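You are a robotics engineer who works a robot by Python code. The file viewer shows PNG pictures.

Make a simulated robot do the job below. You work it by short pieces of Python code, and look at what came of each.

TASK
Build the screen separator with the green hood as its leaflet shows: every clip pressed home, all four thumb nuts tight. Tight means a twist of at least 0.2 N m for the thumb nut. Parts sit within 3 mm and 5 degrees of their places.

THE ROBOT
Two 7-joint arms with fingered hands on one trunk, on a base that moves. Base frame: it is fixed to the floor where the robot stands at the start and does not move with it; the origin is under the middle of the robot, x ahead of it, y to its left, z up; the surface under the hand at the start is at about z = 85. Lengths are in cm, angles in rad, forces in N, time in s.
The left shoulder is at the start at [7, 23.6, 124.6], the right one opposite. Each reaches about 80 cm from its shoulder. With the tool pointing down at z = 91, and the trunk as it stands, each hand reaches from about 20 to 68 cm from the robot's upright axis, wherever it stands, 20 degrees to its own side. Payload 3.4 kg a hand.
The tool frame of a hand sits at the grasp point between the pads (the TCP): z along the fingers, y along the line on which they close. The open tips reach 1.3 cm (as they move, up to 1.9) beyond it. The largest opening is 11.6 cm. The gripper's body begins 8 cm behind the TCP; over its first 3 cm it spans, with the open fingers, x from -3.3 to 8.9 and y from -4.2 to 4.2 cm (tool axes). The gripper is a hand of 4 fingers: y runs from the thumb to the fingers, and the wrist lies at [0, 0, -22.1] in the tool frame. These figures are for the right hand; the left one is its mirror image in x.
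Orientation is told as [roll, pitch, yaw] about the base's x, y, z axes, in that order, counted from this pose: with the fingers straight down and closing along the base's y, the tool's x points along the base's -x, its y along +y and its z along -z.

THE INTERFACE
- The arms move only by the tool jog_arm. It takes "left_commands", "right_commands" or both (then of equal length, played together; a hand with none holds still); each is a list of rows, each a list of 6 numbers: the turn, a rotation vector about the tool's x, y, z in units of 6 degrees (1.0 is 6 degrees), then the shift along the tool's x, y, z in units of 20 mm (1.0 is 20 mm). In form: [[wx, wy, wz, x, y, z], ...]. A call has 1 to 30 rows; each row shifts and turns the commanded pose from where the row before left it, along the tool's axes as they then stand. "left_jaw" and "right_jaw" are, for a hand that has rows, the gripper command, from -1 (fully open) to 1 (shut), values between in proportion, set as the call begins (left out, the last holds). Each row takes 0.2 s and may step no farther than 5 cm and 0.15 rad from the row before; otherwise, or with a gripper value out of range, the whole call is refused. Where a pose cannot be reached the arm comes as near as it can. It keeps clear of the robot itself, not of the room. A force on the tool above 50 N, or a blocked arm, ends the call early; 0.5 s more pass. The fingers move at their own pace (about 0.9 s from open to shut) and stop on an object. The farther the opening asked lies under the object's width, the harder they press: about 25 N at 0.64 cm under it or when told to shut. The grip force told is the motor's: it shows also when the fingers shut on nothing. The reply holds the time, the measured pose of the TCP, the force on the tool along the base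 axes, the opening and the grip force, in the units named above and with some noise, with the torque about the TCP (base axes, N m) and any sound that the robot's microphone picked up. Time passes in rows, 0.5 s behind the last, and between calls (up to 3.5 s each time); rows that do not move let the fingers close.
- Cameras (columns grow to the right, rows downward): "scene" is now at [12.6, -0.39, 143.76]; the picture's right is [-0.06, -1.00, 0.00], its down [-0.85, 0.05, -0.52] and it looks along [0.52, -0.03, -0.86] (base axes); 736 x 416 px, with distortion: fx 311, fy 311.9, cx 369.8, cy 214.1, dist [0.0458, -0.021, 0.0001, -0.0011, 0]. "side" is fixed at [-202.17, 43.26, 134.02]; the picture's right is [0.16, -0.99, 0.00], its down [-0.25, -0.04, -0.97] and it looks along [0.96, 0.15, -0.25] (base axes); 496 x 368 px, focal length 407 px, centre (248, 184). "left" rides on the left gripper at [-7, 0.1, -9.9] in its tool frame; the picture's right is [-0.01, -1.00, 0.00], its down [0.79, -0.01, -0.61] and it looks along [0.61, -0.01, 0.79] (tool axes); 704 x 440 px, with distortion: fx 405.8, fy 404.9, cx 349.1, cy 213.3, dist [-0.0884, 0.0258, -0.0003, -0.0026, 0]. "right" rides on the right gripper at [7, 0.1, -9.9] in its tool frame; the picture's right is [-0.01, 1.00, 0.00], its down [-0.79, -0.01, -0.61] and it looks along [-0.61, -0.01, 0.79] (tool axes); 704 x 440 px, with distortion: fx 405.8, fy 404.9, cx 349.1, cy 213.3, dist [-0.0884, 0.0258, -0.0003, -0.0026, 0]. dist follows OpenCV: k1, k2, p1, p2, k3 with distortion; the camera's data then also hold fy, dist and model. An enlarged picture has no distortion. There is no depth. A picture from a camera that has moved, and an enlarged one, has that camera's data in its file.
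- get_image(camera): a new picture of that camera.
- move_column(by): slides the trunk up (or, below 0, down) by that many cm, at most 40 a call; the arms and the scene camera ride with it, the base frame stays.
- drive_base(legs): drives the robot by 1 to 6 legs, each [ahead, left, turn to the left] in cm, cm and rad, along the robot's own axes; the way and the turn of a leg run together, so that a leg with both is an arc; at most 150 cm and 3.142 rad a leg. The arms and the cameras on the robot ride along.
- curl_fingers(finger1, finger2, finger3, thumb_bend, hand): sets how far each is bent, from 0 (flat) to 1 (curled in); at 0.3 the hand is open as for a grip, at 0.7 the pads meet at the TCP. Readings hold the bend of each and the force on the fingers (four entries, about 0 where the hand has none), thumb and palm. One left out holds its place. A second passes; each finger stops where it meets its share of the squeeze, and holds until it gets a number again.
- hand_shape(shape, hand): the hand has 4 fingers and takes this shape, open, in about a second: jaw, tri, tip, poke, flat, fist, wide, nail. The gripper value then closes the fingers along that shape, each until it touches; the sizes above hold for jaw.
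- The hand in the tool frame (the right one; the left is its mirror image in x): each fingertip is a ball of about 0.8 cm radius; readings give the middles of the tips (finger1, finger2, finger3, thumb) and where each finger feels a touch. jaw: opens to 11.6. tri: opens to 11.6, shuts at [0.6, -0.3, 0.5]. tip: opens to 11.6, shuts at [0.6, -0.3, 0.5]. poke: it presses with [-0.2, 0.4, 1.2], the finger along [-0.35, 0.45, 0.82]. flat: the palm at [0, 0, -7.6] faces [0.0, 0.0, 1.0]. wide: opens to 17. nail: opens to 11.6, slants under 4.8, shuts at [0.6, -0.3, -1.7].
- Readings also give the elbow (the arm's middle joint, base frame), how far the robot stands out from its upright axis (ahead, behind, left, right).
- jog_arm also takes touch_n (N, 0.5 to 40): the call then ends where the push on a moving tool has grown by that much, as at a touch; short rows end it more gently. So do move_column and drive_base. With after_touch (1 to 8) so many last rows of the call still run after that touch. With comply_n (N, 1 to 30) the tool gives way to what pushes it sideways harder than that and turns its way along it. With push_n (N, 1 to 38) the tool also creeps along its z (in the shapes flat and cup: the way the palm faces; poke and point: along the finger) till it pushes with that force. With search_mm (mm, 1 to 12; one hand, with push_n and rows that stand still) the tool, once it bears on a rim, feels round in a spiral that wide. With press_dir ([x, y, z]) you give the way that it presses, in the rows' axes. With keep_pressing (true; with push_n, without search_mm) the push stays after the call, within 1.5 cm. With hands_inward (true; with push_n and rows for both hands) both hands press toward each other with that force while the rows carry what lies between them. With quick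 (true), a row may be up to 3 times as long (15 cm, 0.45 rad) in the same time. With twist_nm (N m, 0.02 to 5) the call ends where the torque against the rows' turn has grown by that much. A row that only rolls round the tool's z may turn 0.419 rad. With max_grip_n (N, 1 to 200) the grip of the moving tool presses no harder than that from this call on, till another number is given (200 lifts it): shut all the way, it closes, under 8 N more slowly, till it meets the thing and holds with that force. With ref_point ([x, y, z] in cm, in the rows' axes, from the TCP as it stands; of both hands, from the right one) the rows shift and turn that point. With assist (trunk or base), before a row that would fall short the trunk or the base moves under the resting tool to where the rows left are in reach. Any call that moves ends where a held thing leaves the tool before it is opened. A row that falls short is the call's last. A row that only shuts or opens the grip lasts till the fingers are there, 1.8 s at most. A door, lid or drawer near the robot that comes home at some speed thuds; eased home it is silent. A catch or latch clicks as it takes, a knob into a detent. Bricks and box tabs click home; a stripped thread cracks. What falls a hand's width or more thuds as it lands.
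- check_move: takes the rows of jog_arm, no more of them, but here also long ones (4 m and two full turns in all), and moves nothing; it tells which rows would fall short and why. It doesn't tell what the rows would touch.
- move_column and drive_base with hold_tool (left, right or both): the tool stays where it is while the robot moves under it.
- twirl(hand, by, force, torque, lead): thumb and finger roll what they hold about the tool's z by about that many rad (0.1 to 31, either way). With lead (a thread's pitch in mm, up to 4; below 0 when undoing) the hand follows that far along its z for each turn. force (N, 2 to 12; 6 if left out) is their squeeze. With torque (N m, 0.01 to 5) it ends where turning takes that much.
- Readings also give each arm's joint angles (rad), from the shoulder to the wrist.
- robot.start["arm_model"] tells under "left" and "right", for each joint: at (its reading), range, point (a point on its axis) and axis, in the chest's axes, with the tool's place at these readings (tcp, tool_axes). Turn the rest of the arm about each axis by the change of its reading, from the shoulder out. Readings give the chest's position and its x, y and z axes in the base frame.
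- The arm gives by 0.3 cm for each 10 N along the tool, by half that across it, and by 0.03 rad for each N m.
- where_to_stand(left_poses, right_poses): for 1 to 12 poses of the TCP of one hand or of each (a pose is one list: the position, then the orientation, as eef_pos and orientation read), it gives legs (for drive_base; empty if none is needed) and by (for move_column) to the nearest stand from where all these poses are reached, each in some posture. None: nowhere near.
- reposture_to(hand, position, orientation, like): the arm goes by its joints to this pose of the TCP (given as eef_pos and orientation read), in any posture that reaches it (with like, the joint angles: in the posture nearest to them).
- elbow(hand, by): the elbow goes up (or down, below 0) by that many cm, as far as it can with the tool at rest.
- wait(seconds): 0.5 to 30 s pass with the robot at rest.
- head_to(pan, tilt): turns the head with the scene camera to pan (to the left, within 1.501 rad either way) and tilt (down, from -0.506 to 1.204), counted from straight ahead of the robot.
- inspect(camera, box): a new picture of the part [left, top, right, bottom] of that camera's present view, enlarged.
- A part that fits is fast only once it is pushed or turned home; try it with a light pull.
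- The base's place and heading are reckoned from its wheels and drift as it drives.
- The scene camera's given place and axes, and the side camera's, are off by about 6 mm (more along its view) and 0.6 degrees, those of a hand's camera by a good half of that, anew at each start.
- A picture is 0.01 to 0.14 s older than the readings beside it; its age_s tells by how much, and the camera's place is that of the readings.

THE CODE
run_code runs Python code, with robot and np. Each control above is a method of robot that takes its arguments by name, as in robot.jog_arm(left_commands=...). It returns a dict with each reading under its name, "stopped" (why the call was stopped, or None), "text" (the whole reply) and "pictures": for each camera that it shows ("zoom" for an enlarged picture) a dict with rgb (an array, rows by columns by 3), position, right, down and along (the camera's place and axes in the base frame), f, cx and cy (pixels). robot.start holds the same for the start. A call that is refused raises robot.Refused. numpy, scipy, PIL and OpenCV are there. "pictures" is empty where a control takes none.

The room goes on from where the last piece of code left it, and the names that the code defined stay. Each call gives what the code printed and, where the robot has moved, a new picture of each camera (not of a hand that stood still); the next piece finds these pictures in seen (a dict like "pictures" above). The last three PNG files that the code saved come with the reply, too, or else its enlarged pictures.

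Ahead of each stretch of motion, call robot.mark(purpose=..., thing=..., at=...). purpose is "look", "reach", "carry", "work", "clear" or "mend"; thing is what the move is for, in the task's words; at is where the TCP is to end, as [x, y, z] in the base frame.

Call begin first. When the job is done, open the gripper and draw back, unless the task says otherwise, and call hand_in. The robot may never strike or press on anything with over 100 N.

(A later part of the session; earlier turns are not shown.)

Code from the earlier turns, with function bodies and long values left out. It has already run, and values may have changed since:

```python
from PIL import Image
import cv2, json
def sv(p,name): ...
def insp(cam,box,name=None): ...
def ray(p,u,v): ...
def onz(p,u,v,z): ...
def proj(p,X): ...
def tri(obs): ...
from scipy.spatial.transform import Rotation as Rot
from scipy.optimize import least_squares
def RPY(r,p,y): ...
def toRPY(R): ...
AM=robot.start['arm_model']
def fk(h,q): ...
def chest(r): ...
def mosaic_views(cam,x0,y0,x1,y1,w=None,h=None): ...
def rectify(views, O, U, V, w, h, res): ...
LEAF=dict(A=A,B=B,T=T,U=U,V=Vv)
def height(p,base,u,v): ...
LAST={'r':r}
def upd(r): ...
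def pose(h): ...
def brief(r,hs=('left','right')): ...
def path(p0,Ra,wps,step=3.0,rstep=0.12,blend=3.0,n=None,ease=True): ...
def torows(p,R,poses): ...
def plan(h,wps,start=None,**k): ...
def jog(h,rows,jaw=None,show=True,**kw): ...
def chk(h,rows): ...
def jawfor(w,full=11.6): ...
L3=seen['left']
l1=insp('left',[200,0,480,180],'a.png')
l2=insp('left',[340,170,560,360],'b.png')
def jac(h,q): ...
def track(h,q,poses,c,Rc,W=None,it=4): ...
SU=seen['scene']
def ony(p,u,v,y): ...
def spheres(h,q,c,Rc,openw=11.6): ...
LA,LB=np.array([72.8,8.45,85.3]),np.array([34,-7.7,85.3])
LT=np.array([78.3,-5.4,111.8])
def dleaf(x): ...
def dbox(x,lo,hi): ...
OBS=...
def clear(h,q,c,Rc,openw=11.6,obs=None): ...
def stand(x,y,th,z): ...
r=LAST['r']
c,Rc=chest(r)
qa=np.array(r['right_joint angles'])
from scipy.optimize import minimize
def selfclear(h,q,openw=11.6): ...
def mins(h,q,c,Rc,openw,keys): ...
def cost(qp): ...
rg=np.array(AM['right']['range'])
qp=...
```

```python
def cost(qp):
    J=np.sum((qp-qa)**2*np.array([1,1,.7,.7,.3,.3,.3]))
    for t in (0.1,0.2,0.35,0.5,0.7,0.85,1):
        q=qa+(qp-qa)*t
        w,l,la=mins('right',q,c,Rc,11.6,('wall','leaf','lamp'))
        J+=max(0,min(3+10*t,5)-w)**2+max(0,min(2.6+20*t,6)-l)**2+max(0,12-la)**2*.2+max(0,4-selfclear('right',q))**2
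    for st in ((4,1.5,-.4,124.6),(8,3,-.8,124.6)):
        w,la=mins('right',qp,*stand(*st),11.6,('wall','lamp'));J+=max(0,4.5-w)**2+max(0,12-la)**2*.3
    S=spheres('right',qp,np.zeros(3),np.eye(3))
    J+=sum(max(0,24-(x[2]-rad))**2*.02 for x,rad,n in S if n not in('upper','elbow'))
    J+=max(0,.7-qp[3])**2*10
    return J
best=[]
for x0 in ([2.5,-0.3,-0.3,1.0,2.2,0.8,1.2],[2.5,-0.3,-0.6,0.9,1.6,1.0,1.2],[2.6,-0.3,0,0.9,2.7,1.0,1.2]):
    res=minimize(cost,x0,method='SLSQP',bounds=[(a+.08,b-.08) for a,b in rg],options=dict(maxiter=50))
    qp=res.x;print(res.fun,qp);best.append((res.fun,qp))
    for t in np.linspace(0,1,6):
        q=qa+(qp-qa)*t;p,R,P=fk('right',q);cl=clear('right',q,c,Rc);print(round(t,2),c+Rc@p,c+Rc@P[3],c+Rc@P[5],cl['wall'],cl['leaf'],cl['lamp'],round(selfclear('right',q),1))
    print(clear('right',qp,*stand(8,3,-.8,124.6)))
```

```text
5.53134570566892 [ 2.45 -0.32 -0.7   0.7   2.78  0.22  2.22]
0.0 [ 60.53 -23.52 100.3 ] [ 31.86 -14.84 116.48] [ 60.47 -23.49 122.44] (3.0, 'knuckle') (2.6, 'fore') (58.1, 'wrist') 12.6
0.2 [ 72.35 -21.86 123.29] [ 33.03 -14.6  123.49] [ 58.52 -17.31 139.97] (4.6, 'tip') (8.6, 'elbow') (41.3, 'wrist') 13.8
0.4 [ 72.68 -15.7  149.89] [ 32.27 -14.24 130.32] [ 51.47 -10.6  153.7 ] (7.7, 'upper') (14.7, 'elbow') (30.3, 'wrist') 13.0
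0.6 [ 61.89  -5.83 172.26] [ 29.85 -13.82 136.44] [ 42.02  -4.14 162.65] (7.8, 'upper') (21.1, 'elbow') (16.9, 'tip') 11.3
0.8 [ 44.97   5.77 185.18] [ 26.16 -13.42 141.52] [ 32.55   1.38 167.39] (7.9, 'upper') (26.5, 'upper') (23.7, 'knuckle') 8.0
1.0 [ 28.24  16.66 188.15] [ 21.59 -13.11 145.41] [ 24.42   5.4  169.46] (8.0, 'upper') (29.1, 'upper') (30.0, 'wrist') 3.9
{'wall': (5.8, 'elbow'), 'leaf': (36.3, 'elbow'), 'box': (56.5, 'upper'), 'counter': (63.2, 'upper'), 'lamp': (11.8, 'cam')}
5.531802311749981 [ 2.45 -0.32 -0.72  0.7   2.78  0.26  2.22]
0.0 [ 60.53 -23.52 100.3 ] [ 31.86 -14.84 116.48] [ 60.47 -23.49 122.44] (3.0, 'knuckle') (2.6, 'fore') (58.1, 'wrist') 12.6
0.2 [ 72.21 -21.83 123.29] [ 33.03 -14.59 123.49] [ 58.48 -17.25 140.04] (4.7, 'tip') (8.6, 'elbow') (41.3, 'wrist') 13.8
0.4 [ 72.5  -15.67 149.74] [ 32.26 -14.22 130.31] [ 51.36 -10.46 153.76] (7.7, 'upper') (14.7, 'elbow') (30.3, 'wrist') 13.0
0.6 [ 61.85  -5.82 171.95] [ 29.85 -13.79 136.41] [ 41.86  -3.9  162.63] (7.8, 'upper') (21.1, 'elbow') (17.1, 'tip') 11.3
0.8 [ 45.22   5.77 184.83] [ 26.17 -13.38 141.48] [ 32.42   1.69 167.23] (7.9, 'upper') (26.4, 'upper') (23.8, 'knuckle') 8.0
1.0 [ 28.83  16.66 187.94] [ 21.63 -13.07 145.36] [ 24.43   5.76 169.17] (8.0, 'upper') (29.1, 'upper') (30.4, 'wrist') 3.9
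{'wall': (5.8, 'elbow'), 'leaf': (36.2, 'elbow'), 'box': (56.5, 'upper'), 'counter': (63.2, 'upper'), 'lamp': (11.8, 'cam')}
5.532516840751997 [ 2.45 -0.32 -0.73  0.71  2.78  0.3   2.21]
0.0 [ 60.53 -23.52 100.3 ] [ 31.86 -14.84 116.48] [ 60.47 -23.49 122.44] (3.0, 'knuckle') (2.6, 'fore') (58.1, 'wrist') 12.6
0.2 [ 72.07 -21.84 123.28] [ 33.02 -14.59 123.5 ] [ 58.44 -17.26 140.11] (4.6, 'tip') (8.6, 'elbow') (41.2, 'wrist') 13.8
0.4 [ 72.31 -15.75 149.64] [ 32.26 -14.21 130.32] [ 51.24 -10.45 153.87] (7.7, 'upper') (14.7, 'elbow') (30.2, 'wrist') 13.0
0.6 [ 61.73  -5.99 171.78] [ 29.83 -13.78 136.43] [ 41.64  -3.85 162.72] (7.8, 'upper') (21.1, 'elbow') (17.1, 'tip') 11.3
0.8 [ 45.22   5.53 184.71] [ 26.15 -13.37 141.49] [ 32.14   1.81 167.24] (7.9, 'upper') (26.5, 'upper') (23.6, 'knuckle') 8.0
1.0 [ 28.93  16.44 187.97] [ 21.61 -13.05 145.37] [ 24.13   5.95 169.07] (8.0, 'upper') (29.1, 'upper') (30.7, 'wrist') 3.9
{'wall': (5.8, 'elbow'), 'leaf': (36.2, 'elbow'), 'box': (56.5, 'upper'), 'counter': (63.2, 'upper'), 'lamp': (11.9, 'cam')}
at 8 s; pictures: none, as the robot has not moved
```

```python
qp=np.array([2.45,-0.32,-0.7,0.7,2.78,0.22,2.22]);QPARK=qp.copy()
def fkw(h,q,r=None):
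    c,Rc=chest(r or LAST['r']);p,R,P=fk(h,q);return c+Rc@p,Rc@R
p0,Ra=pose('right');off=p0-fkw('right',qa)[0]
ts=np.cumsum([.4,.7]+[1]*12);ts=ts/ts[-1]*0.38
ps=[(fkw('right',qa+(qp-qa)*t)[0]+off,fkw('right',qa+(qp-qa)*t)[1]) for t in ts]
rows=torows(p0,Ra,ps);print(np.abs(rows).max(0));t=chk('right',rows)
if 'every row' in t:
    pe,Re=fkw('right',qp)
    robot.mark(purpose='clear',thing='right arm out of the way of wall and leaflet',at=pe.round(1).tolist())
    r=jog('right',rows);print('planned q',qa+(qp-qa)*.38)
    if r['stopped'] is None and r['right_elbow'][1]>-22:
        r=upd(robot.reposture_to(hand='right',position=pe.tolist(),orientation=toRPY(Re).tolist(),like=qp.tolist()));brief(r)
        robot.mark(purpose='look',thing='parts by the wall',at=pe.round(1).tolist())
        r=upd(robot.head_to(pan=-0.15,tilt=1.0))
```

```text
[0.34 0.95 0.07 1.74 0.1  1.4 ]
every row is in reach
right fingertips at the last pose, as now bent (base frame): [[74.4, -10.7, 144.1], [75.4, -10.1, 147.7], [72.9, -22.8, 150.3], [71.8, -23.4, 146.6]]
t 12.5 stopped: None | base [0.27, 0.21, -0.002] chest z 124.72
  right pos [73.15, -16.59, 147.4] ori [-0.691, -1.261, 0.47] F [-0.2, 0.1, -1.3] M [-0.04, 0.0, 0.01] open 11.61 grip 0.1
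    q [1.637, -0.351, 0.182, 0.929, 2.475, 1.244, 1.59] elbow [32.62, -14.82, 128.97] ff [0.1, 0.1, 0.0, 0.0, 0.0, 0.0]
  >> right joints allow a turn about the tool's z of: [1.396, -4.712]
planned q [ 1.66 -0.37  0.24  0.88  2.43  1.21  1.59]
t 15.2 stopped: None | base [0.27, 0.21, -0.002] chest z 124.7
  left pos [51.98, 20.88, 110.12] ori [-0.001, 0.001, -0.002] F [-0.6, 0.1, -0.1] M [0.0, 0.02, -0.01] open 11.58 grip 0.1
    q [1.721, 0.756, -1.538, 1.545, -1.466, 1.707, -0.773] elbow [28.66, 40.22, 128.13] ff [0.0, 0.0, 0.0, 0.0, 0.0, 0.0]
  right pos [27.96, 16.57, 188.25] ori [-2.586, -0.108, 2.991] F [-0.3, -0.2, -0.9] M [-0.02, 0.01, -0.01] open 11.61 grip 0.0
    q [2.496, -0.264, -0.852, 0.73, 2.773, 0.264, 2.403] elbow [21.27, -14.42, 146.13] ff [0.1, 0.1, 0.0, 0.1, 0.1, 0.0]
at 17 s; pictures: scene, right, side
```

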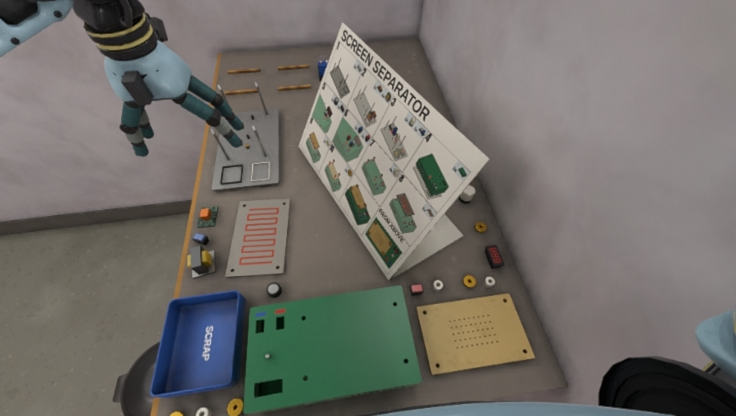

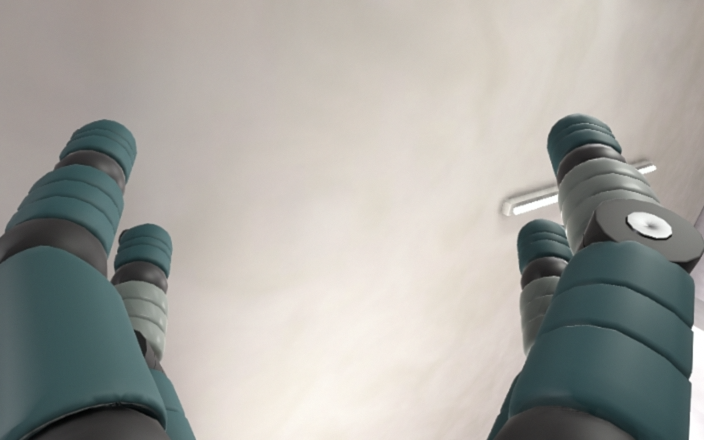

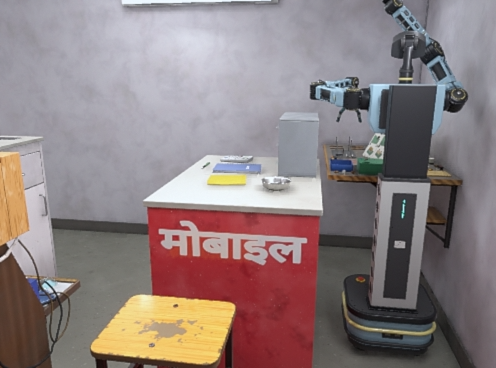

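```python
S4=seen['scene']
V4=mosaic_views('scene',140,20,590,416)
im=rectify(V4,[120,36,85.3],[0,-1,0],[-1,0,0],72,110,15);Image.fromarray(im).save('a.png')
pj=insp('scene',[420,170,543,300],'b.png')
im=rectify(V4,LEAF['T']+LEAF['U']*21,LEAF['U'],LEAF['V'],21,20,50);Image.fromarray(im).save('c.png')
```

```text
at 17 s; pictures: a.png, b.png, c.png
```

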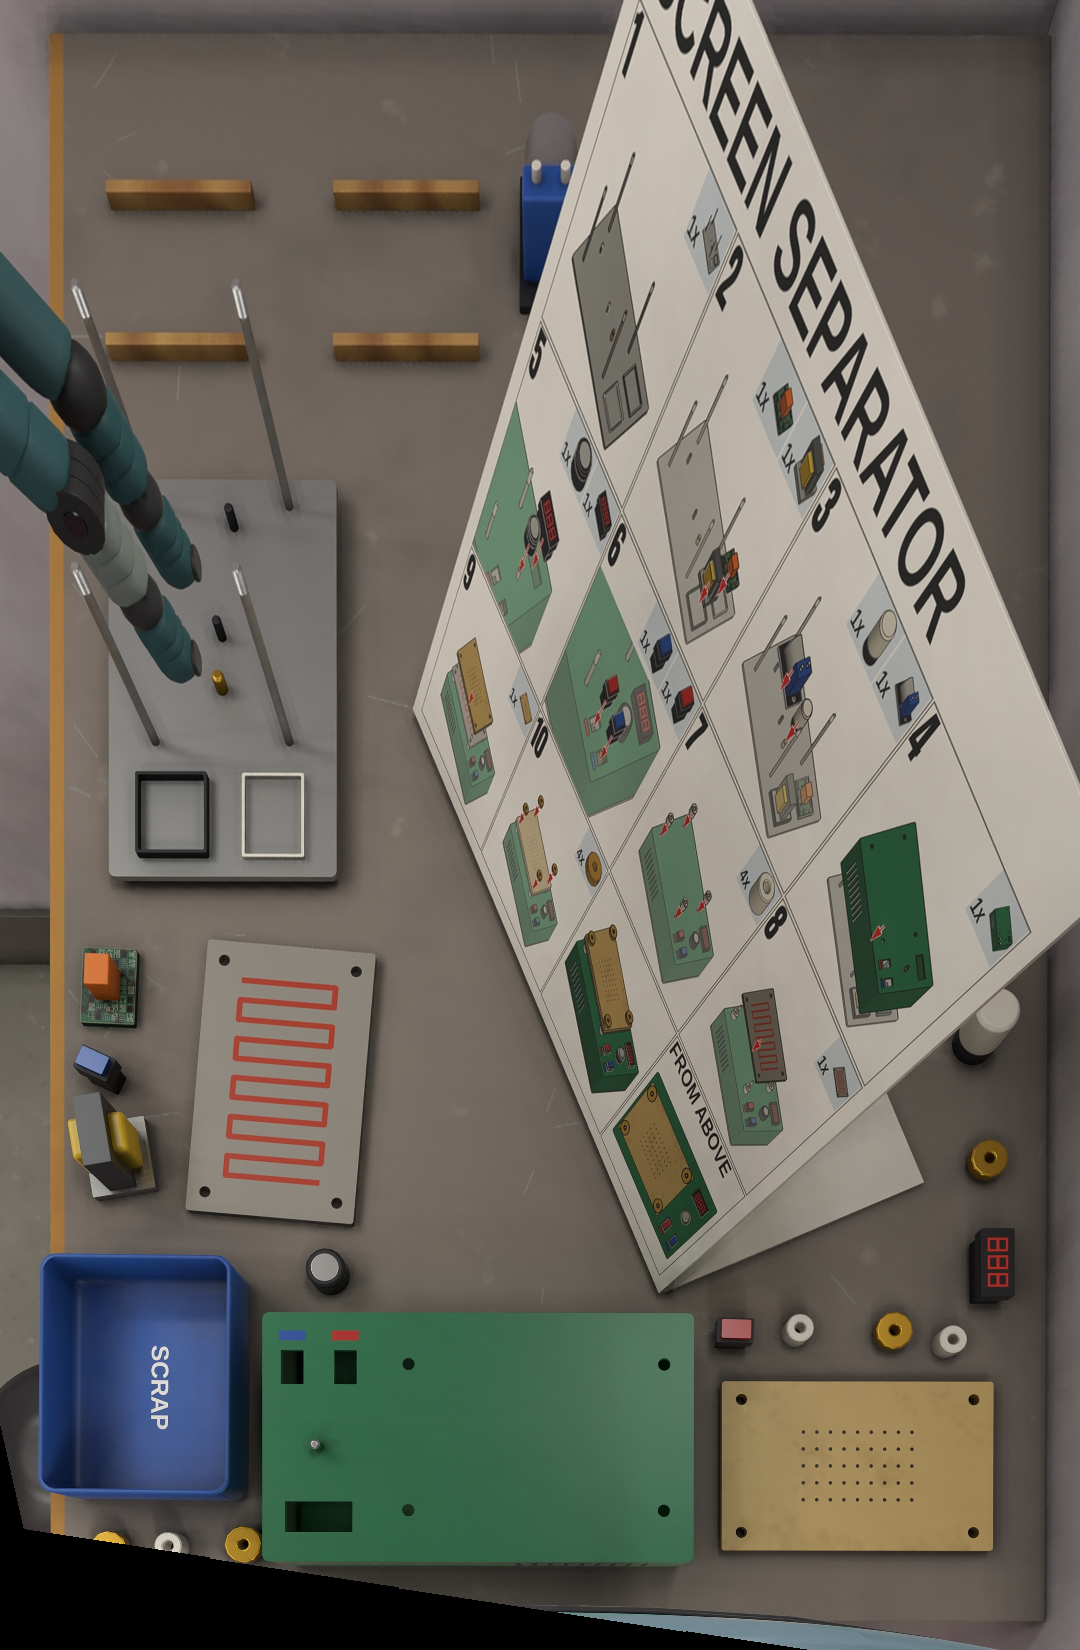

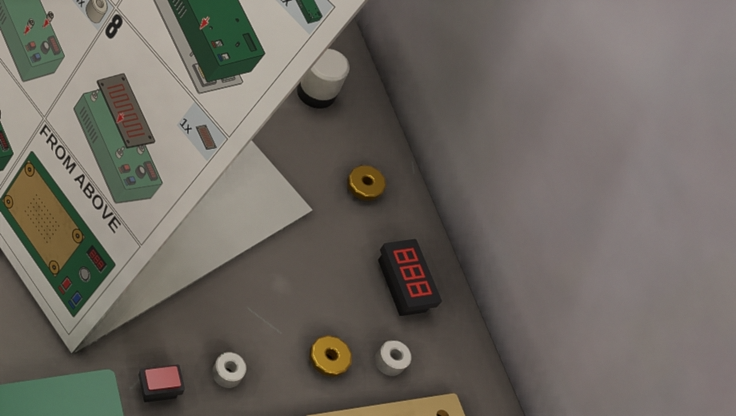

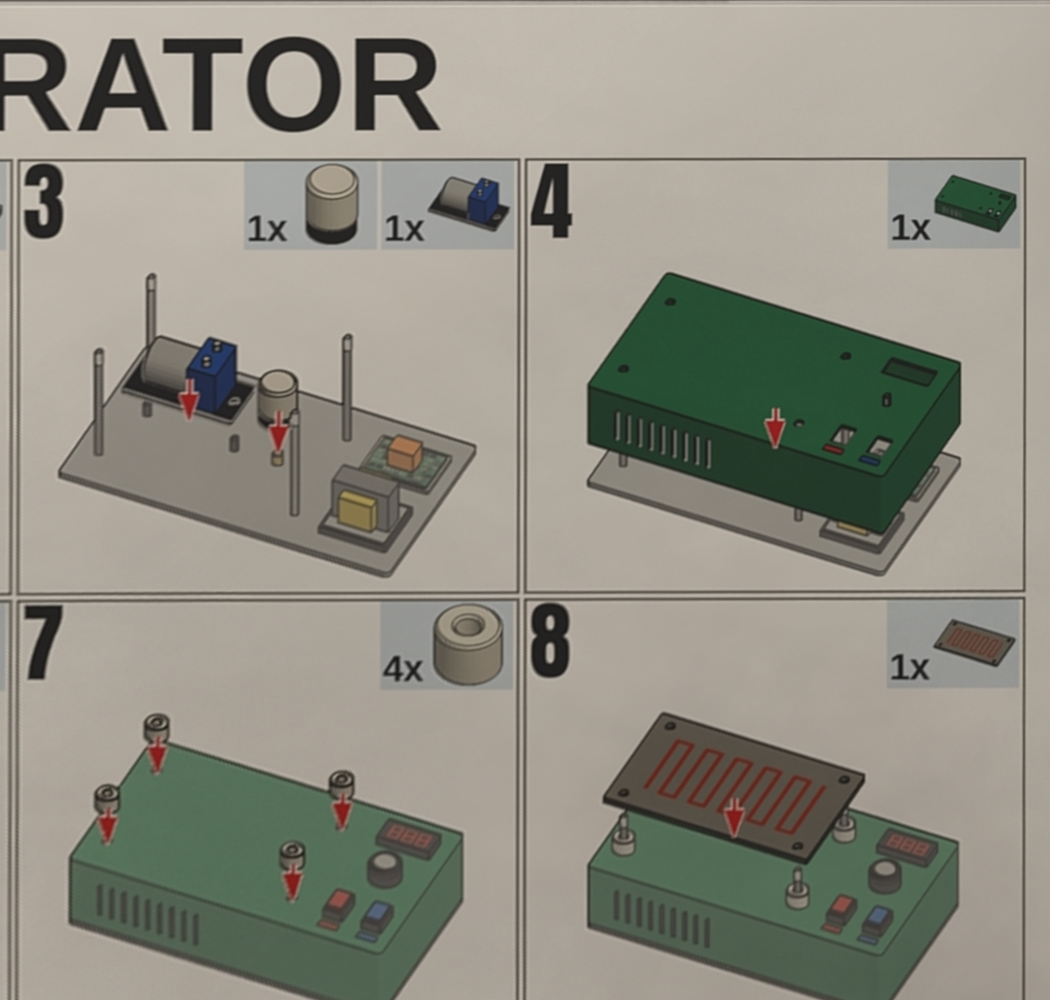

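```python
from PIL import ImageDraw
def tipsW(h,r=None):
    r=r or LAST['r'];p=np.array(r[h+'_eef_pos']);R=RPY(*r[h+'_orientation']);return p+np.array(r[h+'_fingertips'])@R.T
def drawball(d,p,X,rad,col):
    v=X-np.array(p['position']);v/=np.linalg.norm(v);a=np.cross(v,[0.3,0.2,1]);a/=np.linalg.norm(a);b=np.cross(v,a)
    t=np.linspace(0,2*np.pi,60);P=proj(p,X+rad*(np.outer(np.cos(t),a)+np.outer(np.sin(t),b)))
    d.line([tuple(x) for x in P],fill=col,width=1)
g=robot.get_image(camera='left');Lg=g['pictures']['left'];print(g.keys())
T=tipsW('left');uv=proj(Lg,T);print(uv)
ims=[];TZ=[]
for k in range(4):
    u,v=uv[k];p=insp('left',[int(u-59),int(v-45),int(u+59),int(v+29)]);TZ.append(p)
    im=Image.fromarray(np.asarray(p['rgb']));drawball(ImageDraw.Draw(im),p,T[k],0.8,(255,0,0));ims.append(np.asarray(im))
Image.fromarray(np.vstack([np.hstack(ims[:2]),np.hstack(ims[2:])])).save('a.png')
p,R=pose('left');print(R.T@(np.array(Lg['position'])-p),[R.T@np.array(Lg[k]) for k in('right','down','along')])
print(repr(Lg['position']),Lg['right'].tolist())
```

```text
dict_keys(['stopped', 'text', 'taken', 'pictures'])
[[116.08 132.52]
 [153.32 236.21]
 [547.38 236.67]
 [583.66 136.89]]
[-6.88  0.11 -9.69] [array([-0.01, -1.  , -0.  ]), array([ 0.79, -0.01, -0.61]), array([ 0.61, -0.01,  0.79])]
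array([ 58.86,  20.99, 119.8 ]) [0.0077, -1.0, 0.0016]
at 17 s; pictures: a.png
```

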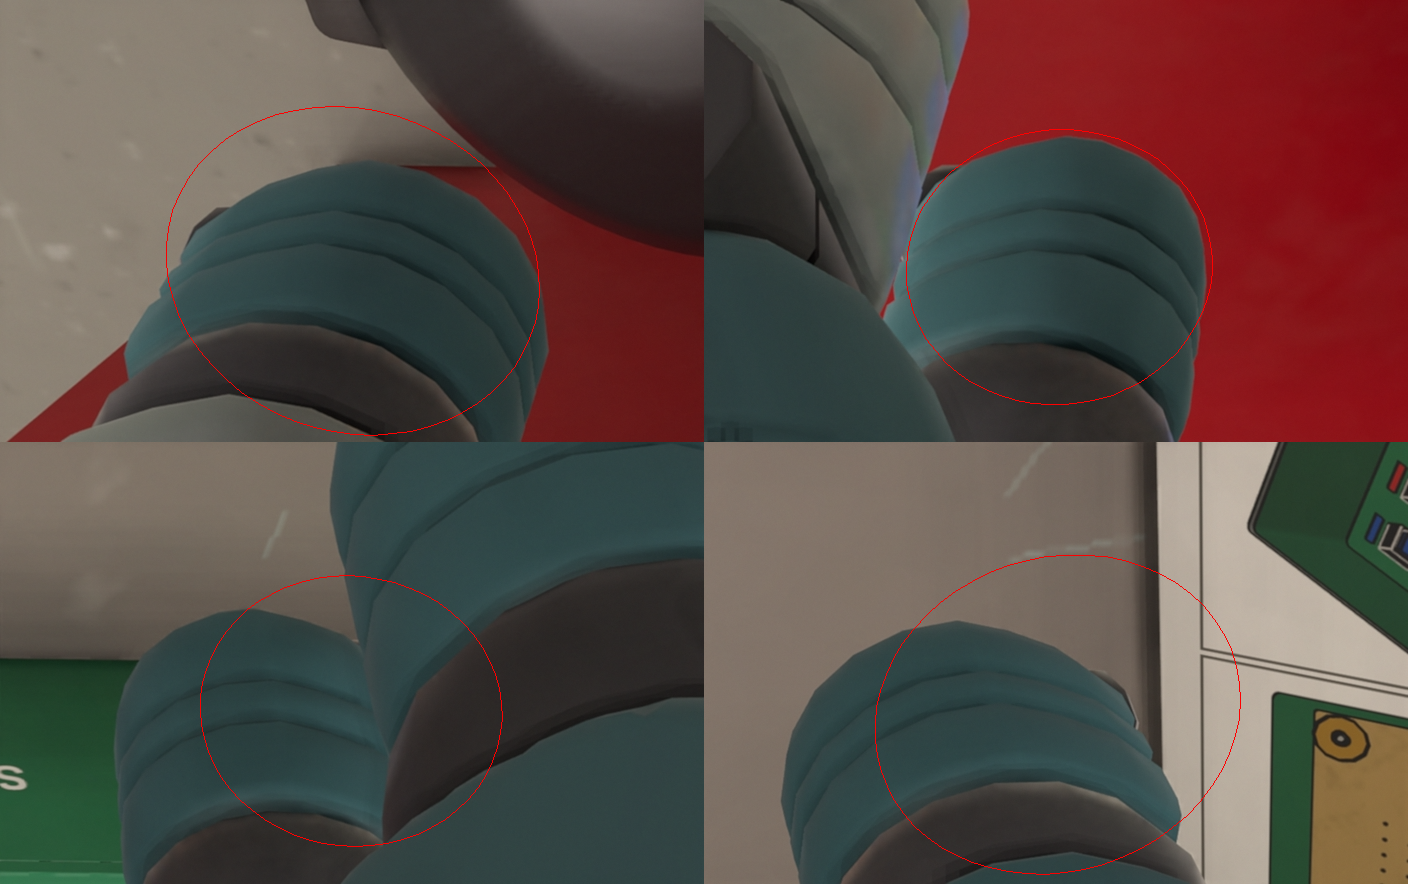

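```python
np.set_printoptions(precision=3,suppress=True,linewidth=160)
for i in range(5):
    g=robot.get_image(camera='left');p=g['pictures']['left'];print(p['position'],p['right'],p['along'],g['text'],g['taken'])
print(LAST['r']['text'])
print(L3['position'],L3['right'],L3['along'])
```

```text
[ 58.86  20.99 119.8 ] [ 0.008 -1.     0.002] [-0.609 -0.006 -0.793] taken 
[ 58.86  20.99 119.8 ] [ 0.008 -1.     0.002] [-0.609 -0.006 -0.793] taken 
[ 58.86  20.99 119.8 ] [ 0.008 -1.     0.002] [-0.609 -0.006 -0.793] taken 
[ 58.86  20.99 119.8 ] [ 0.008 -1.     0.002] [-0.609 -0.006 -0.793] taken 
[ 58.86  20.99 119.8 ] [ 0.008 -1.     0.002] [-0.609 -0.006 -0.793] taken 
time: 17.2
left_eef_pos: [51.97, 20.88, 110.12]
left_orientation: [-0.001, 0.001, -0.002]
left_force: [0.3, -1.0, 0.1]
left_moment: [0.03, -0.02, 0.02]
left_opening: 11.58
left_gripper_force: 0.1
left_shape: jaw
left_bend: [0.3, 0.3, 0.3, 0.3]
left_finger forces: [0.0, 0.0, 0.0, 0.0, 0.0, 0.0]
left_fingertips: [[-1.87, 6.6, 0.51], [1.93, 6.58, 0.46], [1.81, -6.67, 0.43], [-1.9, -6.61, 0.46]]
left_joint angles: [1.721, 0.756, -1.538, 1.546, -1.466, 1.707, -0.773]
left_elbow: [28.66, 40.22, 128.13]
right_eef_pos: [27.95, 16.58, 188.25]
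right_orientation: [-2.584, -0.108, 2.991]
right_force: [-0.4, 1.0, -1.2]
right_moment: [0.03, 0.01, 0.03]
right_opening: 11.61
right_gripper_force: 0.1
right_shape: jaw
right_bend: [0.3, 0.3, 0.3, 0.3]
right_finger forces: [0.0, 0.0, 0.0, 0.1, 0.0, 0.0]
right_fingertips: [[1.9, 6.62, 0.46], [-1.93, 6.66, 0.5], [-1.87, -6.59, 0.42], [1.95, -6.57, 0.43]]
right_joint angles: [2.494, -0.264, -0.852, 0.73, 2.773, 0.264, 2.403]
right_elbow: [21.27, -14.42, 146.13]
trunk travel left (down, up): [-75.3, 18.7]
robot x, y, heading: [0.27, 0.21, -0.002]
stands out: [61.5, 26.3, 47.0, 29.9]
chest position: [0.23, 0.11, 124.7]
chest axes: [[1.0, 0.0, -0.0025], [0.0, 1.0, -0.0013], [0.0025, 0.0013, 1.0]]
head pan, tilt: [-0.15, 1.0]
[ 58.96  21.07 119.96] [ 0.01 -1.    0.  ] [-0.608 -0.006 -0.794]
at 17 s; pictures: none, as the robot has not moved
```

```python
def gray(p): return cv2.cvtColor(np.asarray(p['rgb']),cv2.COLOR_RGB2GRAY)
l1b=insp('left',[200,0,480,180]);l2b=insp('left',[340,170,560,360])
def lk(pa,pb,pts):
    a=np.array(pts,np.float32).reshape(-1,1,2)
    b,st,er=cv2.calcOpticalFlowPyrLK(gray(pa),gray(pb),a,None,winSize=(41,41),maxLevel=3);return b.reshape(-1,2)
for pa_,pb_,pts,zs in ((l1,l1b,[(325,371),(538,390),(390,20),(70,68),(243,364)],[85.6]*5),(l2,l2b,[(381,267),(349,382),(305,241),(252,78)],[91.3,91.3,91.3,87])):
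    b=lk(pa_,pb_,pts)
    for a_,b_,z in zip(pts,b,zs):
        X=onz(pa_,*a_,z);print(a_,'obs shift',b_-a_,'pred',proj(pb_,X)[0]-a_)
print(l1['f'],l1b['position'],l1['position'])
```

```text
(325, 371) obs shift [-1.105 -1.966] pred [-2.478 -1.511]
(538, 390) obs shift [-1.193 -1.987] pred [-1.315 -2.007]
(390, 20) obs shift [-1.307 -2.258] pred [-3.587 -4.236]
(70, 68) obs shift [-1.187 -2.268] pred [-5.504 -2.897]
(243, 364) obs shift [-1.087 -1.962] pred [-2.931 -1.319]
(381, 267) obs shift [-1.154 -2.124] pred [ 0.024 -0.913]
(349, 382) obs shift [-0.949 -1.934] pred [ 0.237 -0.578]
(305, 241) obs shift [-0.967 -2.089] pred [-0.393 -0.781]
(252, 78) obs shift [-1.109 -1.817] pred [-1.054 -1.348]
955.3 [ 58.86  20.99 119.8 ] [ 58.96  21.07 119.96]
at 17 s; pictures: 150_zoom.png, 151_zoom.png
```

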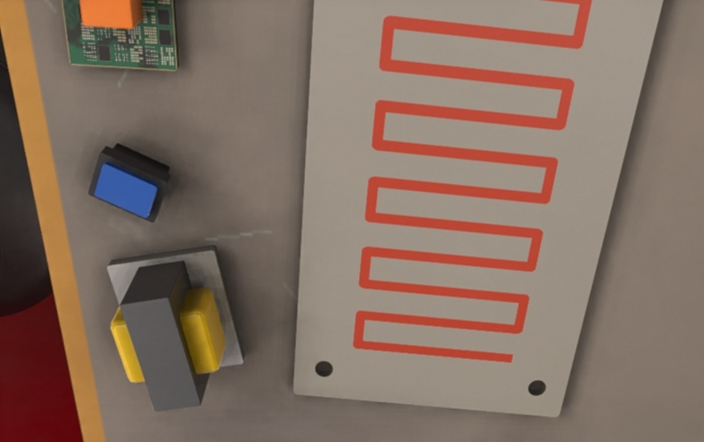

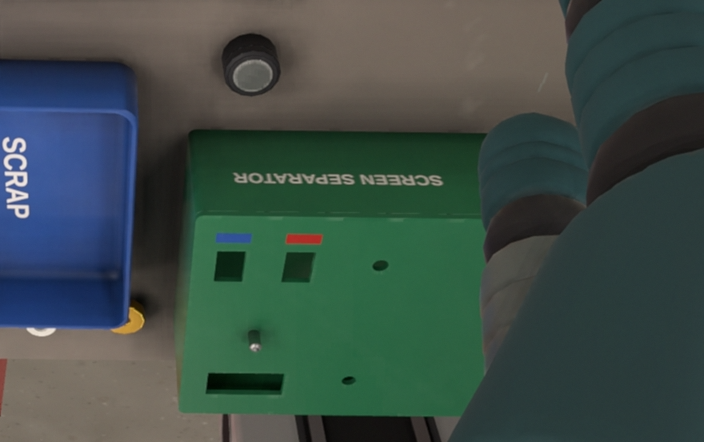

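```python
np.set_printoptions(precision=2,suppress=True,linewidth=160)
p=insp('side',[315,130,398,192]);Image.fromarray(np.asarray(p['rgb'])[100:200,80:270]).resize((950,500),Image.BICUBIC).save('a.png')
def ik(h,p,R,c,Rc,q0,w=0.02):
    rg=np.array(AM[h]['range']);pl=Rc.T@(np.array(p)-c);Rl=Rc.T@R
    def f(q):
        a,B,_=fk(h,q);return np.r_[a-pl,20*Rot.from_matrix(B.T@Rl).as_rotvec(),w*(q-q0)]
    s=least_squares(f,np.clip(q0,rg[:,0]+1e-3,rg[:,1]-1e-3),bounds=(rg[:,0],rg[:,1]));return s.x,np.linalg.norm(s.fun[:6])
tgt=np.array([101.6,-0.6,88.2])
for st in ((7,3,-.785,113),(7.5,3,-.785,115),(7,5,-.785,113),(8,4,-.7,113),(6,4,-.9,113),(7,3,-.785,111)):
    c,Rc=stand(*st)
    best=None
    for pit in np.arange(-1.0,-1.45,-0.1):
        for yaw in (-0.25,-0.35,-0.45,-0.55,-0.65):
            R=RPY(0,pit,yaw);tcp=tgt-R@np.array([-0.6,0,0.5])
            w=tcp-R[:,2]*22.15; sh=c+Rc@np.array([6.58,23.6,0]);D=np.linalg.norm(w-sh)
            dl=min(dleaf(w)-5.5,min(dleaf(w+(sh-w)*t)-4.6 for t in (.08,.15,.22,.3)))
            sc=min(57.8-D,(dl-1.0)/2)
            if best is None or sc>best[0]: best=(round(sc,2),round(pit,2),yaw,round(D,1),round(dl,1),w)
    print(st,'corner x',round(st[0]-6*np.cos(st[2])-11*np.sin(st[2]),1),best)
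```

```text
(7, 3, -0.785, 113) corner x 10.5 (np.float64(0.67), np.float64(-1.2), -0.45, np.float64(57.0), np.float64(2.3), array([82.4 ,  8.68, 95.85]))
(7.5, 3, -0.785, 115) corner x 11.0 (np.float64(0.65), np.float64(-1.2), -0.45, np.float64(57.2), np.float64(2.4), array([82.4 ,  8.68, 95.85]))
(7, 5, -0.785, 113) corner x 10.5 (np.float64(0.56), np.float64(-1.2), -0.45, np.float64(57.2), np.float64(2.5), array([82.4 ,  8.68, 95.85]))
(8, 4, -0.7, 113) corner x 10.5 (np.float64(0.37), np.float64(-1.2), -0.45, np.float64(57.4), np.float64(2.5), array([82.4 ,  8.68, 95.85]))
(6, 4, -0.9, 113) corner x 10.9 (np.float64(0.9), np.float64(-1.1), -0.45, np.float64(56.8), np.float64(2.8), array([83.18,  8.3 , 97.94]))
(7, 3, -0.785, 111) corner x 10.5 (np.float64(0.93), np.float64(-1.1), -0.45, np.float64(56.7), np.float64(2.9), array([83.18,  8.3 , 97.94]))
at 17 s; pictures: a.png
```

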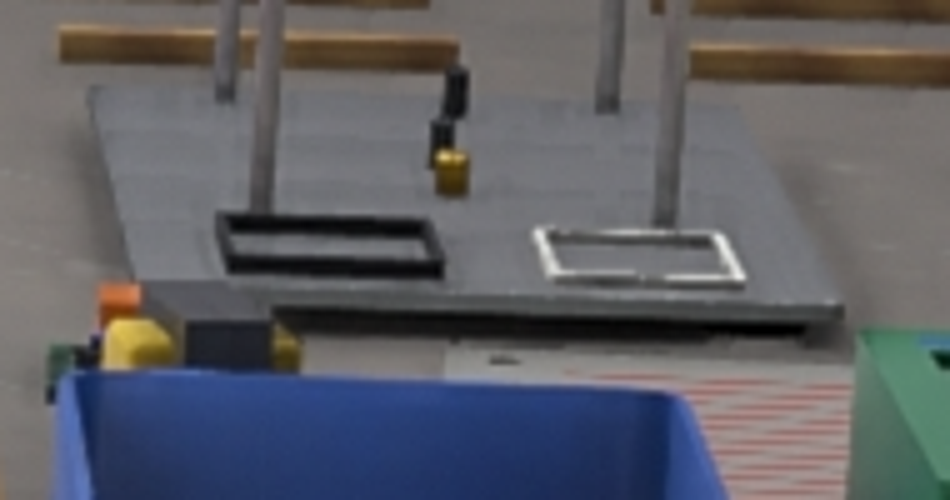

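```python
im=rectify(V4,[90,34,86.05],[0,-1,0],[-1,0,0],30,38,30);Image.fromarray(im).save('a.png')
def plate_pts(cx,cy,phi,loc):
    c_,s_=np.cos(phi),np.sin(phi);L=np.array(loc,float);return np.c_[cx+c_*L[:,0]-s_*L[:,1],cy+s_*L[:,0]+c_*L[:,1]]
edge=[(x,y) for x in np.linspace(-13,13,27) for y in(-7.5,7.5)]+[(x,y) for x in(-13,13) for y in np.linspace(-7.5,7.5,16)]
feet=[(a*11.1,b*5.6) for a in(-1,1) for b in(-1,1)];rods=[(-4.2,4.4),(-4.2,-4.4),(11.2,4.4),(11.2,-4.4)]
def ok(cx,cy,phi,xmin):
    E=plate_pts(cx,cy,phi,edge);F=plate_pts(cx,cy,phi,feet)
    if F[:,1].max()>32.1: return False
    n=(E-[72.8,8.45])@np.array([-.384,.923]);a=(E-[72.8,8.45])@np.array([.923,.384])
    if np.any((n<0.35)&(a<0.4)): return False
    if np.any((E[:,1]>10.5)&(E[:,1]<22.6)&(E[:,0]<xmin-0.08*(22.1-E[:,1]))): return False
    return True
for phi in np.radians([0,-20,-40,-60,-70,-80,-85,-90,-95,-100,-110,20,40,60,70,80,90]):
    b=None
    for cx in np.arange(62,80,.25):
        for cy in np.arange(16,28,.25):
            if ok(cx,cy,phi,57.7): b=(cx,cy);break
        if b:break
    print(round(np.degrees(phi)),b,plate_pts(*b,phi,rods).round(1).tolist() if b else '')
```

```text
0 (np.float64(70.75), np.float64(16.5)) [[66.6, 20.9], [66.6, 12.1], [82.0, 20.9], [82.0, 12.1]]
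-20 (np.float64(72.0), np.float64(17.0)) [[69.6, 22.6], [66.5, 14.3], [84.0, 17.3], [81.0, 9.0]]
-40 (np.float64(71.75), np.float64(20.0)) [[71.4, 26.1], [65.7, 19.3], [83.2, 16.2], [77.5, 9.4]]
-60 (np.float64(75.75), np.float64(19.25)) [[77.5, 25.1], [69.8, 20.7], [85.2, 11.8], [77.5, 7.4]]
-70 (np.float64(77.5), np.float64(19.25)) [[80.2, 24.7], [71.9, 21.7], [85.5, 10.2], [77.2, 7.2]]
-80 (np.float64(79.5), np.float64(20.0)) [[83.1, 24.9], [74.4, 23.4], [85.8, 9.7], [77.1, 8.2]]
-85 None 
-90 None 
-95 None 
-100 None 
-110 None 
20 (np.float64(71.25), np.float64(23.0)) [[65.8, 25.7], [68.8, 17.4], [80.3, 31.0], [83.3, 22.7]]
40 None 
60 None 
70 None 
80 None 
90 None
at 17 s; pictures: a.png
```

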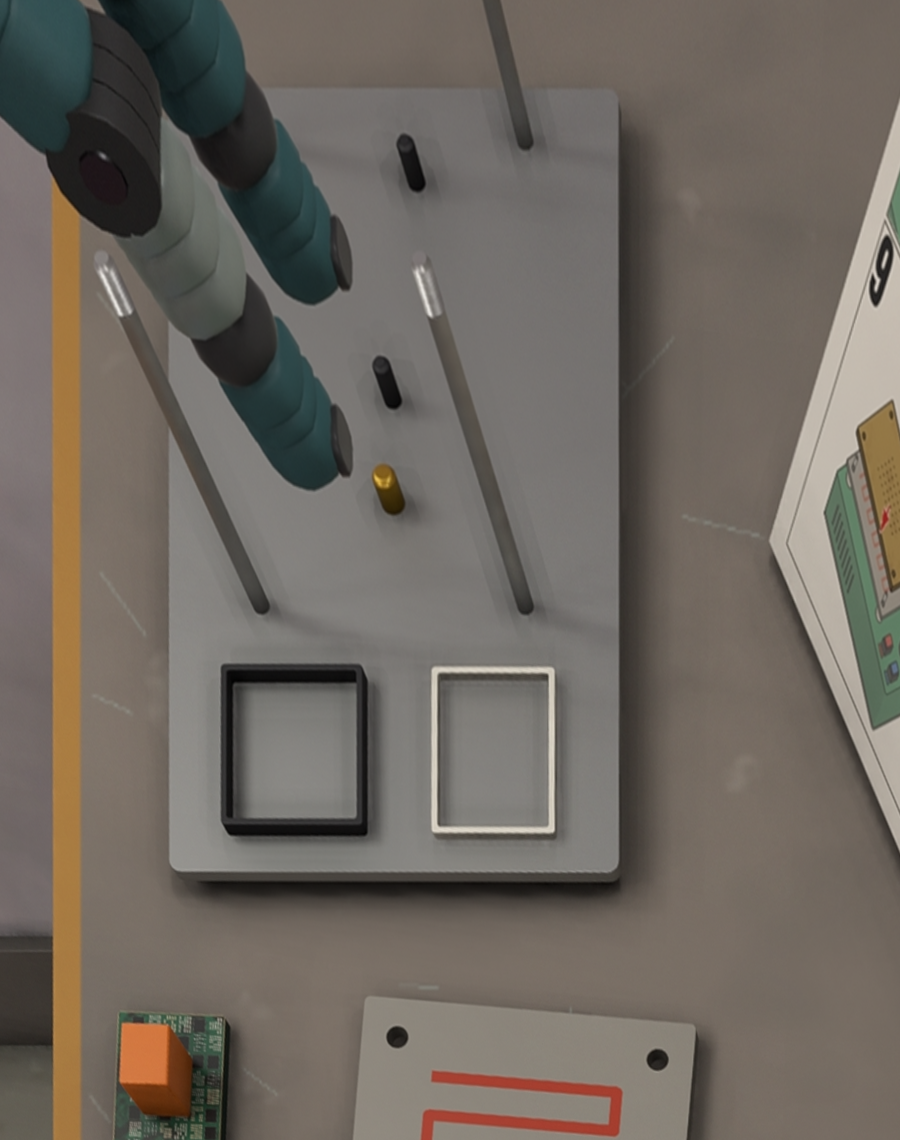

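```python
def blob(p,u,v,rad,dark=True,thr=None):
    """centroid of a dark (or bright) blob near u,v by an ellipse fit on its outline"""
    g=gray(p).astype(np.float32);g=cv2.GaussianBlur(g,(0,0),0.8)
    x0,y0=int(max(0,u-rad)),int(max(0,v-rad));s=g[y0:int(v+rad)+1,x0:int(u+rad)+1]
    k=4;s=cv2.resize(s,None,fx=k,fy=k,interpolation=cv2.INTER_CUBIC)
    bg=np.median(np.r_[s[0],s[-1],s[:,0],s[:,-1]]);ex=np.percentile(s,3 if dark else 97)
    t=bg+(ex-bg)*(thr or .4);m=((s<t) if dark else (s>t)).astype(np.uint8)
    cs,_=cv2.findContours(m,cv2.RETR_EXTERNAL,cv2.CHAIN_APPROX_NONE);cs=[c for c in cs if len(c)>12]
    c=max(cs,key=cv2.contourArea);(a,b),(w,h),an=cv2.fitEllipse(cv2.convexHull(c) if len(cv2.convexHull(c))>8 else c)
    return np.array([(a+.5)/k-.5+x0,(b+.5)/k-.5+y0]),np.array([w,h])/k
def bestview(views,X):
    def m(p):
        u,v=proj(p,X)[0];h,w=p['rgb'].shape[:2];return min(u,v,w-u,h-v)
    return max(views,key=m)
def findhole(views,X,radcm=0.8,**k):
    p=bestview(views,X);u,v=proj(p,X)[0];rad=radcm*p['f']/np.linalg.norm(np.array(X)-p['position'])
    uv,sz=blob(p,u,v,rad,**k);return p,uv,sz
HH=[[55.8,20.9,85.6],[55.0,12.2,85.6],[40.4,22.2,85.6],[39.6,13.5,85.6]]
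for X in HH:
    p,uv,sz=findhole(V4,X);print('scene',onz(p,*uv,85.6),sz*np.linalg.norm(X-p['position'])/p['f'])
for u,v in((325,371),(538,390)):
    uv,sz=blob(l1,u,v,18);print('left',onz(l1,*uv,85.6))
for X in ([27.5,8,91.3],[18.7,8,91.3],[27.4,-7.3,91.3],[18.6,-7.3,91.3]):
    p,uv,sz=findhole(V4,X,1.0);print('scene hood',onz(p,*uv,91.3),sz*np.linalg.norm(X-p['position'])/p['f'])
for u,v in((381,267),(349,382)):
    uv,sz=blob(l2,u,v,16);print('left hood',onz(l2,*uv,91.3))
for X in ([26.7,-13.4,85.7],[26.7,-28.8,85.7],[17.9,-13.4,85.7],[17.9,-28.8,85.7]):
    p,uv,sz=findhole(V4,X,.7);print('scene gold',onz(p,*uv,85.7),sz*np.linalg.norm(X-p['position'])/p['f'])
```

```text
scene [55.76 20.93 85.6 ] [0.63 0.84]
scene [55.   12.18 85.6 ] [0.61 0.78]
scene [40.4  22.22 85.6 ] [0.7 0.9]
scene [39.65 13.47 85.6 ] [0.69 0.82]
left [40.25 22.83 85.6 ]
left [39.46 14.1  85.6 ]
scene hood [27.38  7.77 91.3 ] [0.76 0.84]
scene hood [18.63  7.79 91.3 ] [0.83 0.97]
scene hood [27.34 -7.53 91.3 ] [0.75 0.78]
scene hood [18.59 -7.51 91.3 ] [0.8 0.9]
left hood [27.36  8.52 91.3 ]
left hood [18.59  8.55 91.3 ]
scene gold [ 26.61 -13.35  85.7 ] [0.75 0.82]
scene gold [ 26.58 -28.74  85.7 ] [0.72 0.92]
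scene gold [ 17.81 -13.33  85.7 ] [0.8  0.93]
scene gold [ 17.78 -28.71  85.7 ] [0.79 1.03]
at 17 s; pictures: none, as the robot has not moved
```

```python
CMD={'left':(np.array([51.93,20.94,110.06]),RPY(0,0,-0.002)),'right':pose('right')}
def applyrows(p,R,rows):
    for w in rows:
        p=p+R@(np.array(w[3:])*2);R=R@Rot.from_rotvec(np.array(w[:3])*np.radians(6)).as_matrix()
    return p,R
def sync(h): CMD[h]=pose(h)
def go(h,wps,jaw=None,hold=0,pre=0,show=True,check=True,force=False,step=3.0,rstep=0.12,blend=3.0,n=None,ease=True,**kw):
    p,R=CMD[h];rows=[[0.]*6]*pre+(torows(p,R,path(p,R,wps,step=step,rstep=rstep,blend=blend,n=n,ease=ease)) if wps else [])+[[0.]*6]*hold
    assert len(rows)<=30,len(rows)
    if check and wps:
        t=robot.check_move(**{h+'_commands':rows})['text']
        if 'every row' not in t:
            print(t)
            if not force: raise RuntimeError('out of reach')
    r=jog(h,rows,jaw,show,**kw)
    pe,Re=applyrows(p,R,rows)
    if r['stopped'] or any(k in kw for k in('push_n','comply_n','search_mm')): sync(h)
    else:
        CMD[h]=(pe,Re);pm,Rm=pose(h)
        if show: print('    cmd',pe,'meas-cmd',pm-pe,np.degrees(Rot.from_matrix(Rm@Re.T).as_rotvec()))
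    return r
LOG=[]
def shot(cam,box=None,name=None):
    p=insp(cam,box,name) if box is not None else robot.get_image(camera=cam)['pictures'][cam]
    p=dict(p);p['cam']=cam;p['cmd']={h:(CMD[h][0].copy(),CMD[h][1].copy()) for h in CMD};p['r']=LAST['r'];LOG.append(p);return p
shot('left')
robot.mark(purpose='reach',thing='heater plate (to make room for the base plate)',at=[47.65,17.5,86.6])
r=upd(robot.hand_shape(shape='wide',hand='left'))
r=go('left',[([47.65,17.5,92],RPY(0,0,-0.084))],jaw=-0.58)
print(r['left_fingertips']);H1=shot('left')
```

```text
t 20.3 stopped: None | base [0.27, 0.21, -0.002] chest z 124.7
  left pos [47.68, 17.32, 92.14] ori [0.006, 0.002, -0.078] F [-0.3, -0.3, -0.1] M [-0.04, -0.03, -0.02] open 13.46 grip 0.1
    q [1.415, 0.75, -1.682, 1.71, -1.721, 1.375, -0.67] elbow [28.24, 40.4, 121.15] ff [0.0, 0.0, 0.0, 0.0, 0.0, 0.0]
  >> left joints allow a turn about the tool's z of: [2.269, -3.665]
    cmd [47.65 17.5  92.  ] meas-cmd [ 0.03 -0.18  0.14] [0.35 0.09 0.34]
[[-1.89, 7.56, -0.22], [1.92, 7.45, -0.12], [1.93, -7.5, 0.0], [-1.82, -7.49, -0.12]]
at 20 s; pictures: scene, left, side
```

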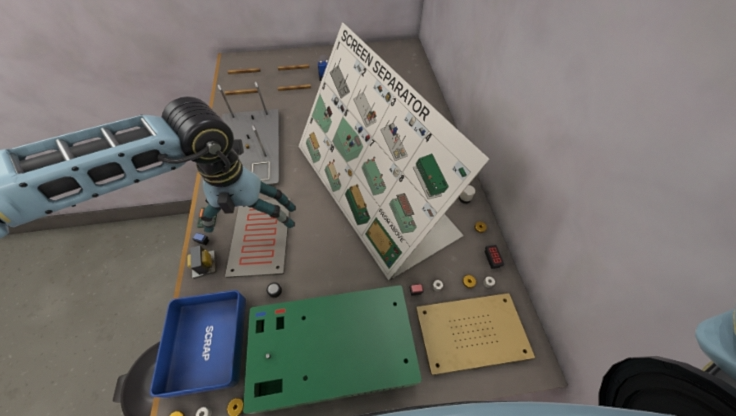

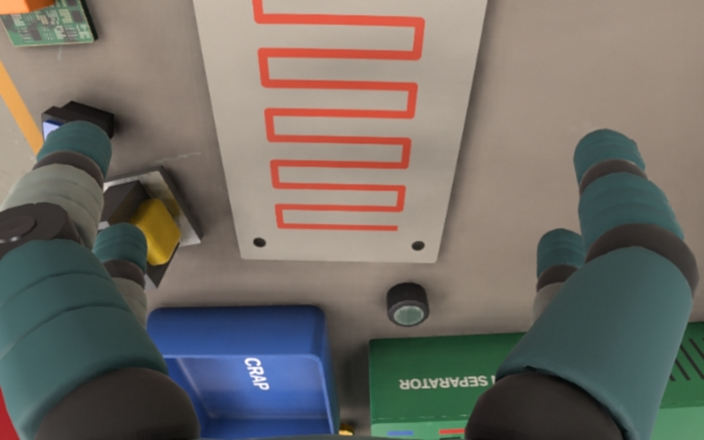

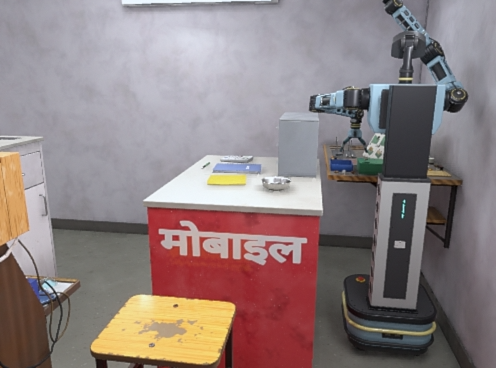

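```python
def camtool(p,h=None):
    h=h or p['cam'];r=p['r'];t=np.array(r[h+'_eef_pos']);R=RPY(*r[h+'_orientation'])
    return R.T@(p['position']-t),R.T@np.array([p['right'],p['down'],p['along']]).T
np.set_printoptions(precision=3)
for p in LOG: print(camtool(p))
np.set_printoptions(precision=2)
z1=shot('left',[225,200,465,300],'a.png');z2=shot('left',[0,80,240,300],'b.png')
for u,v in((259.5,242),(418.5,245.5)):
    X=onz(H1,u,v,85.6);p,uv,sz=findhole([z1],X,.7);print(onz(p,*uv,85.6))
print('edges',onz(H1,193,0,85.6),onz(H1,241,259,85.6),onz(H1,488,0,85.6),onz(H1,437,262,85.6))
print('transformer corner',onz(H1,161,168,85.6),onz(H1,201,241,85.3),'switch',onz(H1,114,114,85.2),'knob',onz(H1,408,315,87))
print(tipsW('left'))
```

```text
(array([-6.88 ,  0.114, -9.687]), array([[-0.01 ,  0.794,  0.608],
       [-1.   , -0.007, -0.006],
       [-0.001, -0.608,  0.794]]))
(array([-7.184,  0.17 , -9.774]), array([[-0.008,  0.794,  0.607],
       [-1.   , -0.005, -0.007],
       [-0.002, -0.608,  0.794]]))
[40.74 22.77 85.6 ]
[39.92 14.24 85.6 ]
edges [52.71 22.85 85.6 ] [39.58 24.06 85.6 ] [51.97 11.98 85.6 ] [38.61 13.12 85.6 ]
transformer corner [45.7  26.51 85.6 ] [40.78 26.1  85.3 ] switch [48.41 27.94 85.2 ] knob [35.81 14.84 87.  ]
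[[50.15 24.71 92.4 ]
 [46.35 24.9  92.31]
 [45.17  9.99 92.1 ]
 [48.91  9.71 92.21]]
at 20 s; pictures: a.png, b.png
```

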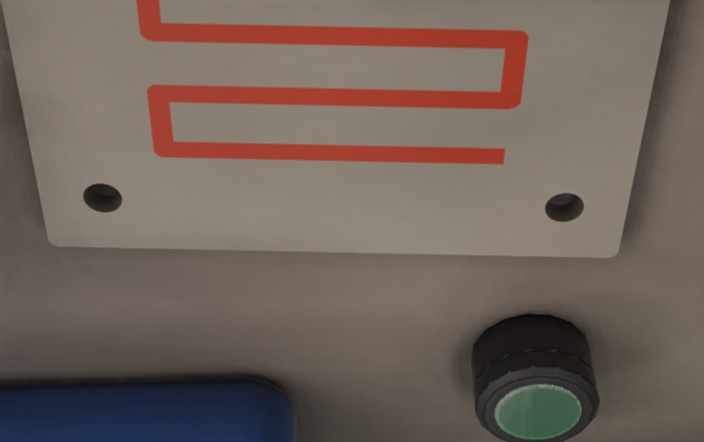

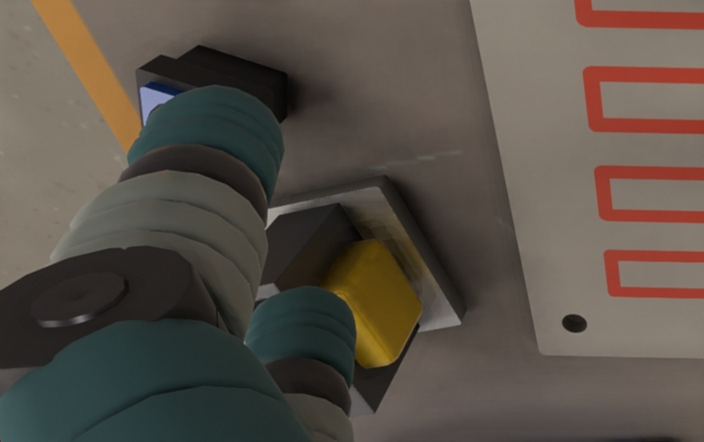

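```python
Rh=RPY(-0.004,0,-0.09)
r=go('left',[([47.65,17.7,87.6],Rh)],jaw=jawfor(12.3,17),step=1.5)
r=go('left',[([47.65,17.7,85.7],Rh)],step=0.25,ease=False,touch_n=2.5)
print(r['left_fingertips'],tipsW('left'));H2=shot('left')
```

```text
t 21.8 stopped: None | base [0.27, 0.21, -0.002] chest z 124.7
  left pos [47.6, 17.78, 87.62] ori [-0.002, 0.002, -0.085] F [-0.4, 0.2, -0.2] M [-0.03, 0.0, -0.01] open 12.2 grip 0.0
    q [1.335, 0.731, -1.714, 1.648, -1.775, 1.285, -0.698] elbow [28.52, 39.78, 119.06] ff [0.0, 0.1, 0.0, 0.0, 0.0, 0.0]
  >> left joints allow a turn about the tool's z of: [2.269, -3.665]
    cmd [47.65 17.7  87.6 ] meas-cmd [-0.05  0.08  0.02] [0.12 0.1  0.29]
t 24.1 stopped: stopped in row 8 (left hand): the force on the tool changed by as much as was asked; the commanded pose now lies on the row's line, as far along as the tool got | base [0.27, 0.21, -0.002] chest z 124.69
  left pos [47.67, 17.86, 86.07] ori [-0.002, 0.0, -0.085] F [0.3, 0.3, 1.3] M [0.04, -0.01, -0.01] open 12.35 grip 0.1
    q [1.306, 0.716, -1.726, 1.62, -1.796, 1.255, -0.702] elbow [28.64, 39.46, 118.12] ff [0.4, 0.4, 0.1, 0.1, 0.2, 0.1]
  >> left_touch: [[-1.92, 6.95, 1.01], [1.9, 7.0, 1.01], -, -]
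  >> left joints allow a turn about the tool's z of: [2.269, -3.84]
  >> stopped in row 8 (left hand): the force on the tool changed by as much as was asked; the commanded pose now lies on the row's line, as far along as the tool got
[[-1.87, 6.98, 0.28], [1.86, 6.98, 0.3], [1.93, -7.05, 0.25], [-1.82, -6.9, 0.33]] [[50.13 24.66 85.78]
 [46.41 24.97 85.76]
 [45.15 11.   85.83]
 [48.9  10.83 85.75]]
at 24 s; pictures: scene, left, side
```

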